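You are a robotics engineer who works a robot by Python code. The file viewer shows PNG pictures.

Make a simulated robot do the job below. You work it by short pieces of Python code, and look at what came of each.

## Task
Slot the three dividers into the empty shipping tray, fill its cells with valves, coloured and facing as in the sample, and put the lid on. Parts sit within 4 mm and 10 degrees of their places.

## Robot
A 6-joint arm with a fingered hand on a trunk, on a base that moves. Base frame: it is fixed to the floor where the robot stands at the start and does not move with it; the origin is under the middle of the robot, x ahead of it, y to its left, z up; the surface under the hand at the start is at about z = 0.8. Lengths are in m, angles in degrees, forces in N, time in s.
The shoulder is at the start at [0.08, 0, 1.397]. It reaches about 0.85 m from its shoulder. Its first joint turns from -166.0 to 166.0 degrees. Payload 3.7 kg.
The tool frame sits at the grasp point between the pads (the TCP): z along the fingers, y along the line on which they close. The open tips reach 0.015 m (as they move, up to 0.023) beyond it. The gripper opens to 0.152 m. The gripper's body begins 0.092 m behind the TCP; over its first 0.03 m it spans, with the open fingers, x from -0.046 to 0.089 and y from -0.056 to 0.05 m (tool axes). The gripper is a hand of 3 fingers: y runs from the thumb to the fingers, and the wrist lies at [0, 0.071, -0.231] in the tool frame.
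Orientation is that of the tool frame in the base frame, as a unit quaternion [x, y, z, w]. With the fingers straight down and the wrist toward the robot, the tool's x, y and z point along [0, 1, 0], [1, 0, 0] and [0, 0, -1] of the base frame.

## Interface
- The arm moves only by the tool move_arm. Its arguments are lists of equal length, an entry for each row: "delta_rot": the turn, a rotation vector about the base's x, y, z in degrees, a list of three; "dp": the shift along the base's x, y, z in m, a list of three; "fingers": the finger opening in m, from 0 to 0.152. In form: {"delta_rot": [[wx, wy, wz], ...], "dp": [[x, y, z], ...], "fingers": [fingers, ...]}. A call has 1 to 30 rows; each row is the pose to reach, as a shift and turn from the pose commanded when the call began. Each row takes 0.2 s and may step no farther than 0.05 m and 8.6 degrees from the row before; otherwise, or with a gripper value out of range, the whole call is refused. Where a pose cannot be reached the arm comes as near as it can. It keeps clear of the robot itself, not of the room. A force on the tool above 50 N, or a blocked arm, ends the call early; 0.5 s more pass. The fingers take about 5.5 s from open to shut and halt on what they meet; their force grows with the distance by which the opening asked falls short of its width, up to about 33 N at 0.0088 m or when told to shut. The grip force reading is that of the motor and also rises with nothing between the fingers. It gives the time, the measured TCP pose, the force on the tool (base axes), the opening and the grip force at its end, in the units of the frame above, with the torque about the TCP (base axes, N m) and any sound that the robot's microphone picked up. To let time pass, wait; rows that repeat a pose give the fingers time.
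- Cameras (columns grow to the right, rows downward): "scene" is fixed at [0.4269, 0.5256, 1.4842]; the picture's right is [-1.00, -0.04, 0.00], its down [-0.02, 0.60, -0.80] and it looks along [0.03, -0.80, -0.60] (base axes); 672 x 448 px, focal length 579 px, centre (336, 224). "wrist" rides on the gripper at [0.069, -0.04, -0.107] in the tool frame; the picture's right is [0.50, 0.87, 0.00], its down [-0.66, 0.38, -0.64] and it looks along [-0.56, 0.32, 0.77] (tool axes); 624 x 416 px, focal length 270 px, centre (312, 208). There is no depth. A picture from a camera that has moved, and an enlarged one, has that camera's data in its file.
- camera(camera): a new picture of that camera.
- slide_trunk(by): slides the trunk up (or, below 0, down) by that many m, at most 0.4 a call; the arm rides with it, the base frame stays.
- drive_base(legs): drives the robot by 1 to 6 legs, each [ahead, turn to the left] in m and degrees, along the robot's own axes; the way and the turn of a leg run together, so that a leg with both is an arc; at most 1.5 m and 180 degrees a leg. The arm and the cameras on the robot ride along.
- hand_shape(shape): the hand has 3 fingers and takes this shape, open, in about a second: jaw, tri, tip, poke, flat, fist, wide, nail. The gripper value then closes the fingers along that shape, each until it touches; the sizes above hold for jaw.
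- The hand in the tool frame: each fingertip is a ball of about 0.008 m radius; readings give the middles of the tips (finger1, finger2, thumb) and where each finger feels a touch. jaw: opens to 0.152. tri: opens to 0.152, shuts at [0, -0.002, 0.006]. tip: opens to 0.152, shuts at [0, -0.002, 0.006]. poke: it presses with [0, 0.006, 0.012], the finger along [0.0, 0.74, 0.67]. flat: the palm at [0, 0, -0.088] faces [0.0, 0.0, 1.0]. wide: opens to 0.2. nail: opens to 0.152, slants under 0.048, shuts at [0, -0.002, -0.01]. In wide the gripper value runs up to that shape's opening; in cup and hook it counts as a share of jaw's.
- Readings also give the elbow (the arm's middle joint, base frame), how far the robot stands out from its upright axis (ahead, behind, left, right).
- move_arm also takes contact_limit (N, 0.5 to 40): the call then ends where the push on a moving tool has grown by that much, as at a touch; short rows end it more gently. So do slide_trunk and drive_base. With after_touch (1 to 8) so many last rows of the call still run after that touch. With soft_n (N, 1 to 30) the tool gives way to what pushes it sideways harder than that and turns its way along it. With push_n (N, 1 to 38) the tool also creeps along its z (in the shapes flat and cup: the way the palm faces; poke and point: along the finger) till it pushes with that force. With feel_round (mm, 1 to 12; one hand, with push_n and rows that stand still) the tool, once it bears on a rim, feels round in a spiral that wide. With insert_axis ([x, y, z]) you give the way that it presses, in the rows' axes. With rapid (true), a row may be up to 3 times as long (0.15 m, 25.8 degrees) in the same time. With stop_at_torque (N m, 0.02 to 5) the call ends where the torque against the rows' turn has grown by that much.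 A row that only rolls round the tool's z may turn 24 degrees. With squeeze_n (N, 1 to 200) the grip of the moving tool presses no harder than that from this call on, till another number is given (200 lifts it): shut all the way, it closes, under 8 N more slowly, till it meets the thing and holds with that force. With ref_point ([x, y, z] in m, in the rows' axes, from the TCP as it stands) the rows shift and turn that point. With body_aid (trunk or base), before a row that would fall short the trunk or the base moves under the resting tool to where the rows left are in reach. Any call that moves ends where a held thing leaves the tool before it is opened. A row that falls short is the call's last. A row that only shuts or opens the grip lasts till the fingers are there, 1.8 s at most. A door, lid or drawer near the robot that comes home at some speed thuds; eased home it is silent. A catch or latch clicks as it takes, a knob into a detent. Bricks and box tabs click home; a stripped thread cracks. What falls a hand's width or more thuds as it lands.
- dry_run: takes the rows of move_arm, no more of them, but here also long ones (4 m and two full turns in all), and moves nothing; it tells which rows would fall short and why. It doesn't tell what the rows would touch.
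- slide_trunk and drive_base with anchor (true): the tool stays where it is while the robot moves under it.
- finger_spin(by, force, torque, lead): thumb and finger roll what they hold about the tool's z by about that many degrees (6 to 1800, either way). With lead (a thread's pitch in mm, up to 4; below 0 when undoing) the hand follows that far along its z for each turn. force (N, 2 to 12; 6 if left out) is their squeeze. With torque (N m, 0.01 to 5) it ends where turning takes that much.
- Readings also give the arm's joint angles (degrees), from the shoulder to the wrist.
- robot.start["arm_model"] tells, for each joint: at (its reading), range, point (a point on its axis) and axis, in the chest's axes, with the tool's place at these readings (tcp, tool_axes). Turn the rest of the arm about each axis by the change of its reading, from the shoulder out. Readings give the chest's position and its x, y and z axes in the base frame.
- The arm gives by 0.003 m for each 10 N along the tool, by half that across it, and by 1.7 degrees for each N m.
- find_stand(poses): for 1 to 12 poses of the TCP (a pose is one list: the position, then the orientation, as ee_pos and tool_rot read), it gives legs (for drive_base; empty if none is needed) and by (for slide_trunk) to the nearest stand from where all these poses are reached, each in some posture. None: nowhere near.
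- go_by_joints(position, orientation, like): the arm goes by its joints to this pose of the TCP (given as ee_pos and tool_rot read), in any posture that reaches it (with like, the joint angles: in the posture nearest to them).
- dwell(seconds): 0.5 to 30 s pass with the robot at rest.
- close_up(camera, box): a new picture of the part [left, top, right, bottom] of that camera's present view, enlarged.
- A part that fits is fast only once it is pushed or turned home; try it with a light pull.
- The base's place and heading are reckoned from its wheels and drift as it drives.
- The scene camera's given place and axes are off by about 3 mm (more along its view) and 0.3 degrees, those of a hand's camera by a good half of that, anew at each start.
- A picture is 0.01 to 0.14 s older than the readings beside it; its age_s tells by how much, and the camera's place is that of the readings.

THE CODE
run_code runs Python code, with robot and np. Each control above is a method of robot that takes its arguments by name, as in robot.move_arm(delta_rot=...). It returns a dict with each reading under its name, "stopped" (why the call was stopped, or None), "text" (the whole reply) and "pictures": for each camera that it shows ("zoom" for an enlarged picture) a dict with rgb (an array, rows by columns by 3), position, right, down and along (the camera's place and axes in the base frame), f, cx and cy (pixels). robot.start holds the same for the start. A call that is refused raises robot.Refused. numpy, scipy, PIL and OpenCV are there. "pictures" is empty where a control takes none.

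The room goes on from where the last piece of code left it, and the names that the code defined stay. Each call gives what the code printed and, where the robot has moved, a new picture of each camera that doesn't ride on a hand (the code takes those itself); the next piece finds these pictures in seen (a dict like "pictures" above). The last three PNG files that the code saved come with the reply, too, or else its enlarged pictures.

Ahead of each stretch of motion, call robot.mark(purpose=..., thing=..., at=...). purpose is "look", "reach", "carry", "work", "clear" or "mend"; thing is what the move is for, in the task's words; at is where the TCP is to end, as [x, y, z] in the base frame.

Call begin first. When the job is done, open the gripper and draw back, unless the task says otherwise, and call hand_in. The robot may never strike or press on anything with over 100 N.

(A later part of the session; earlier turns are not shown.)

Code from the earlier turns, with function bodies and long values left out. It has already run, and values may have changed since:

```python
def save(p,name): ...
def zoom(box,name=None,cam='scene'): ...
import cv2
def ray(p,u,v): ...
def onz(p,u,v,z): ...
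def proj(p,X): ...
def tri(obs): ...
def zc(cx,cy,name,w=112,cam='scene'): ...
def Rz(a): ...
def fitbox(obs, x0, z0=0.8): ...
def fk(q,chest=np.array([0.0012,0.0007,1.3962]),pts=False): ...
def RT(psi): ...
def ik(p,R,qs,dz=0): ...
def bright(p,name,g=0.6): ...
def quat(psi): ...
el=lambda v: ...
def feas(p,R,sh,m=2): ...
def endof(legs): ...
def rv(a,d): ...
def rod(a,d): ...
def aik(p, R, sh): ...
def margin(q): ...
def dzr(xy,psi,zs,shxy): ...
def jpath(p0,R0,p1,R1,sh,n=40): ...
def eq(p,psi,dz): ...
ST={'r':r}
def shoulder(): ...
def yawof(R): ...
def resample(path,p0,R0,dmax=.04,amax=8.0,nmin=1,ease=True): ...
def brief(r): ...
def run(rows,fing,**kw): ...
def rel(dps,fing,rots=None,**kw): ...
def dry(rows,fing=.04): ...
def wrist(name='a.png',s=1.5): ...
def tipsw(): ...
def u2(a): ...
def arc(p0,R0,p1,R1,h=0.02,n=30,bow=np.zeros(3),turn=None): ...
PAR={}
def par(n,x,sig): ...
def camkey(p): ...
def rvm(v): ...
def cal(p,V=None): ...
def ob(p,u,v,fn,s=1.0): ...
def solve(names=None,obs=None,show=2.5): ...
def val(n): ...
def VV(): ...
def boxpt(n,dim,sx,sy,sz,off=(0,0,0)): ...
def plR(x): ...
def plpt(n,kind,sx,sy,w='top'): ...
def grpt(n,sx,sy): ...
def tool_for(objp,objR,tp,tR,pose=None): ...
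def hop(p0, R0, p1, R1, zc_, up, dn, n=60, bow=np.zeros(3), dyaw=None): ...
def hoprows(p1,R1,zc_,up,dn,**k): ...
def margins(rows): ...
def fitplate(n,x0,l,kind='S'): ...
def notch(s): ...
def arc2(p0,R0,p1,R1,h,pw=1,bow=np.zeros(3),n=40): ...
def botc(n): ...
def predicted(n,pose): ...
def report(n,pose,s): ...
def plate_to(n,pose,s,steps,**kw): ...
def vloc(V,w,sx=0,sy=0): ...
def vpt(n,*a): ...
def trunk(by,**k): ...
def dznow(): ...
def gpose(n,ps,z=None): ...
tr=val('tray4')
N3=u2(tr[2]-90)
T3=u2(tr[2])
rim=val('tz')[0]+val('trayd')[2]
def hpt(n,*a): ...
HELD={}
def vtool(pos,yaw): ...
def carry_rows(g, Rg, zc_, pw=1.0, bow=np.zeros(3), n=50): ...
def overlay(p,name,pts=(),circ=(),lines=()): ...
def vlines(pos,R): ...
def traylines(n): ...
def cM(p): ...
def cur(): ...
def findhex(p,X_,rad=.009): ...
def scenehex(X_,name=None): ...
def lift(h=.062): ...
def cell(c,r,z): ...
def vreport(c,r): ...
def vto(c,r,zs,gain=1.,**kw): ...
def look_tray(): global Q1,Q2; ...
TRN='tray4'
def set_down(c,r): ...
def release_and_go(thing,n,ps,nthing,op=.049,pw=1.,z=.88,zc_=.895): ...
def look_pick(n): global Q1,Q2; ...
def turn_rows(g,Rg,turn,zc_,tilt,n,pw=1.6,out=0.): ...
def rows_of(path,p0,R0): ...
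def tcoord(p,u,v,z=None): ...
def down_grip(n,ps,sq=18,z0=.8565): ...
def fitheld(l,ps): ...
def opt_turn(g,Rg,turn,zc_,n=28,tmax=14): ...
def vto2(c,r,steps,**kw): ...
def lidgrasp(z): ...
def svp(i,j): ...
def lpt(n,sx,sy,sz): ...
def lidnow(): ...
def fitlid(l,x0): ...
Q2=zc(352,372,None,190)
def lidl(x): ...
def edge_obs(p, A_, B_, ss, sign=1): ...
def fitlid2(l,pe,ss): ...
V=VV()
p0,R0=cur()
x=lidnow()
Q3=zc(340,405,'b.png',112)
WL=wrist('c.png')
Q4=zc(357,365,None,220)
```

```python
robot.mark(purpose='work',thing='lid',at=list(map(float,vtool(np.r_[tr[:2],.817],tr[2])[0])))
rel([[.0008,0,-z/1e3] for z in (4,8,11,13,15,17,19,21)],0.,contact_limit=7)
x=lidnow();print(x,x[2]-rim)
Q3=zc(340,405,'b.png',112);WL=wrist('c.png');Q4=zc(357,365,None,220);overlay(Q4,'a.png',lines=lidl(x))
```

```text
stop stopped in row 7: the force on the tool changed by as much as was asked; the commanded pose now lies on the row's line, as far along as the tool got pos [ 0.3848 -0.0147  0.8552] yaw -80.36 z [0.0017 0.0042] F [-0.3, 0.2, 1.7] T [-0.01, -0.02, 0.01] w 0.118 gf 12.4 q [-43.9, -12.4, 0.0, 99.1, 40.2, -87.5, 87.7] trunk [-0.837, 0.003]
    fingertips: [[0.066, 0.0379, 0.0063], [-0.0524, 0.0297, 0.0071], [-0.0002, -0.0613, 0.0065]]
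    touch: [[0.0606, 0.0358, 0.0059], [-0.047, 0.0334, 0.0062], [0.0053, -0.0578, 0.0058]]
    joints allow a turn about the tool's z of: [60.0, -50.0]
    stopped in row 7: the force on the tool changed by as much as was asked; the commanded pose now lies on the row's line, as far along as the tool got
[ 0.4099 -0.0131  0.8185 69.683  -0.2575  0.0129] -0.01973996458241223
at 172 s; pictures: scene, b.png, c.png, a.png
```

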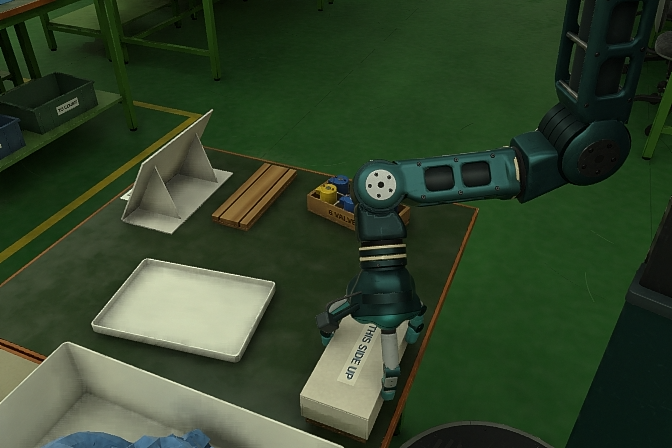

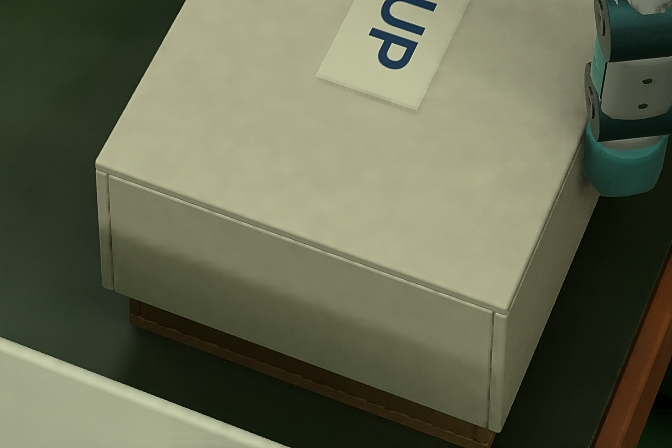

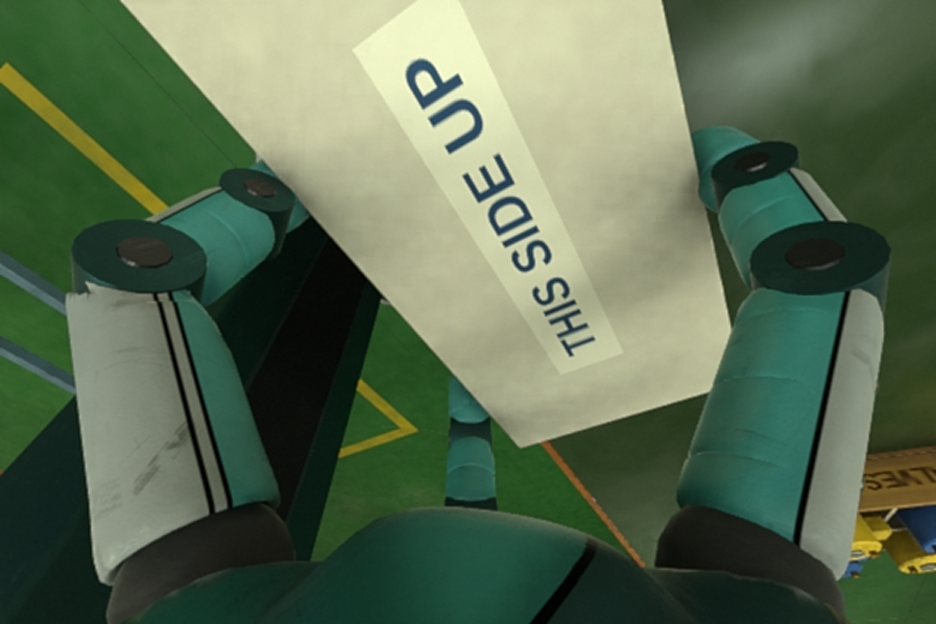

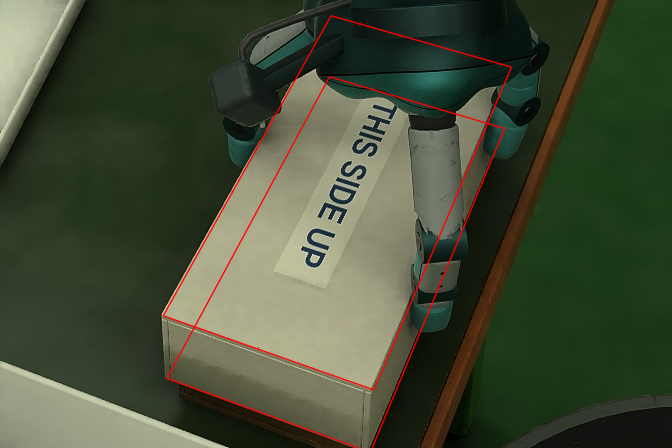

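```python
p0,R0=cur();g=np.array([.39,-.15,.96]);robot.mark(purpose='clear',thing='lid',at=list(map(float,g)))
rel([[0,0,0]],.152)
if 'touch' not in ST['r']['text']:
    p0,R0=cur();up=[(p0+[0,0,z],R0) for z in (.01,.026,.045)]
    rows=up+resample(arc2(*up[-1],g,RT(-115),.012),*up[-1]);print(margins(rows))
    if dry(rows,.152): run(rows,.152)
Q4=zc(357,368,'a.png',230);Q3=zc(340,405,'b.png',112);WL=wrist('c.png')
```

```text
stop None pos [ 0.384  -0.0159  0.8539] yaw -80.36 z [-0.0003  0.004 ] F [-0.4, 0.8, -0.6] T [0.0, -0.02, 0.01] w 0.151 gf 0.1 q [-43.8, -12.3, 0.0, 98.9, 40.2, -87.6, 87.6] trunk [-0.837, 0.003]
    mean force: [-0.03, 0.02, 0.64]
    fingertips: [[0.0729, 0.0421, 0.0059], [-0.0735, 0.0424, 0.0063], [-0.0002, -0.0838, 0.0058]]
    joints allow a turn about the tool's z of: [60.0, -50.0]
[26, 23, 20, 19, 16, 13, 11, 10, 9]
9 every row is in reach
stop None pos [ 0.3904 -0.1511  0.9587] yaw -115.18 z [-0.0039  0.0009] F [0.3, -0.5, -0.9] T [-0.01, 0.01, 0.03] w 0.151 gf 0.0 q [-7.5, -14.8, 0.0, 123.9, 41.8, -105.7, 101.3] trunk [-0.837, 0.003]
    fingertips: [[0.0729, 0.0421, 0.0059], [-0.0735, 0.0424, 0.0063], [-0.0002, -0.0838, 0.0058]]
    joints allow a turn about the tool's z of: [30.0, -10.0]
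at 176 s; pictures: scene, a.png, b.png, c.png
```

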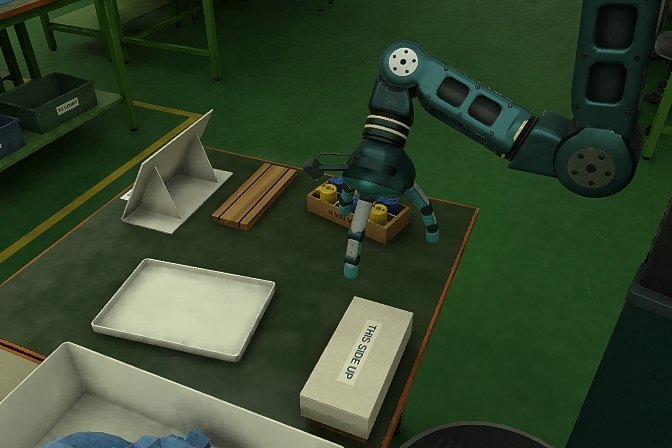

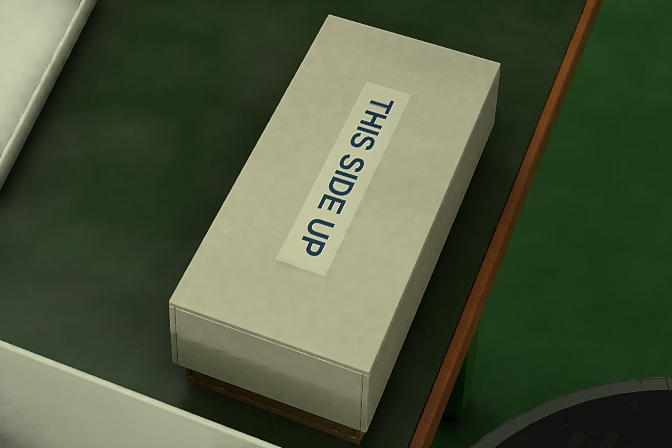

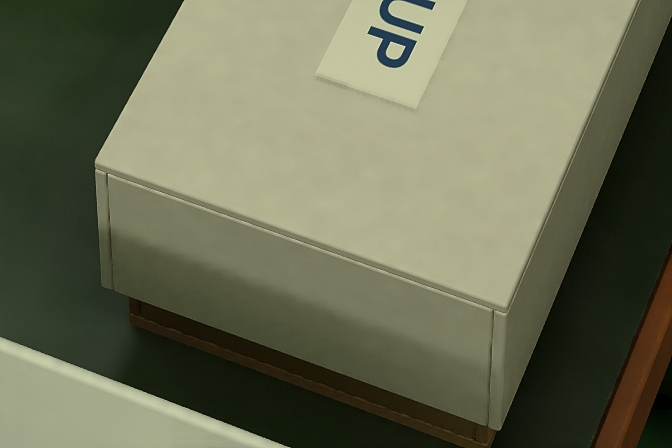

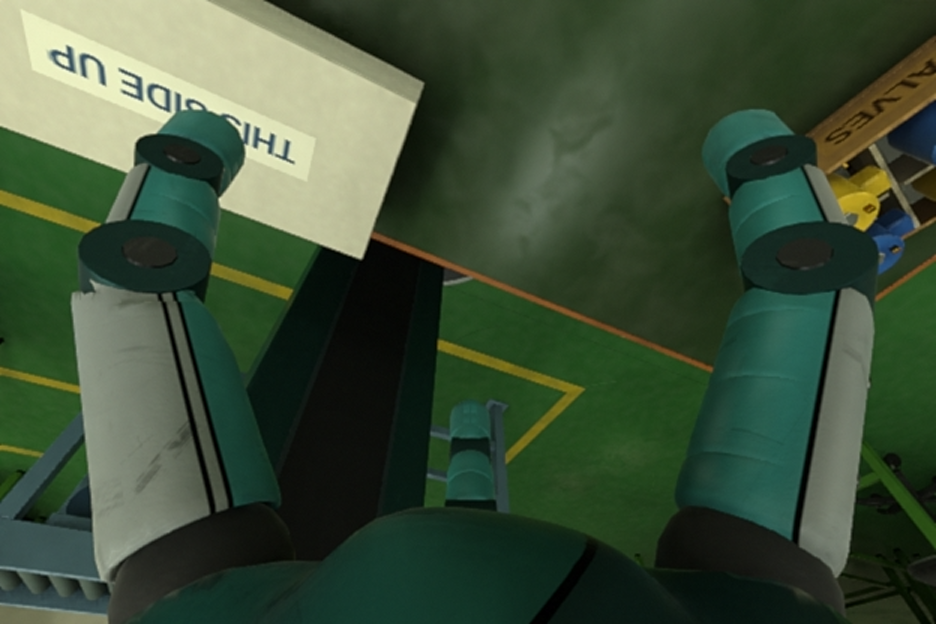

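```python
par('lh',[.41,-.0136,.818,69.6,0,0],[.005,.005,.005,3,3,3])
l=[(Q4,329,14,(-1,-1,1)),(Q4,500,63,(-1,1,1)),(Q4,494,120,(-1,1,0)),(Q3,94,162,(1,-1,1)),(Q3,101,287,(1,-1,0)),(Q3,509,311,(1,1,1)),(Q3,501,432,(1,1,0)),(WL,425/1.5,84/1.5,(-1,-1,1)),(WL,362/1.5,260/1.5,(-1,1,1))]
l[7]=(WL,417/1.5,103/1.5,(-1,-1,1))
solve(['lh'],[(p,np.array([u,v],float),lpt('lh',*s),1.) for p,u,v,s in l if camkey(p)]);x=val('lh');d=x[:3]-np.r_[tr[:2],rim]
print(x,PAR['lh']['sd'],np.round([d@N3*1e3,d@T3*1e3,d[2]*1e3],1))
```

```text
rms 0.88 [((94.0, 162.0), [0.5, 2.6])]
[ 0.4111 -0.0138  0.8186 69.9249  0.2064 -0.4147] [0.0002 0.0005 0.0006 0.0892 0.1607 0.1994] [  0.8   0.2 -19.6]
at 176 s; pictures: none, as the robot has not moved
```

Request:
hand_in()

```text
Handed in.
```

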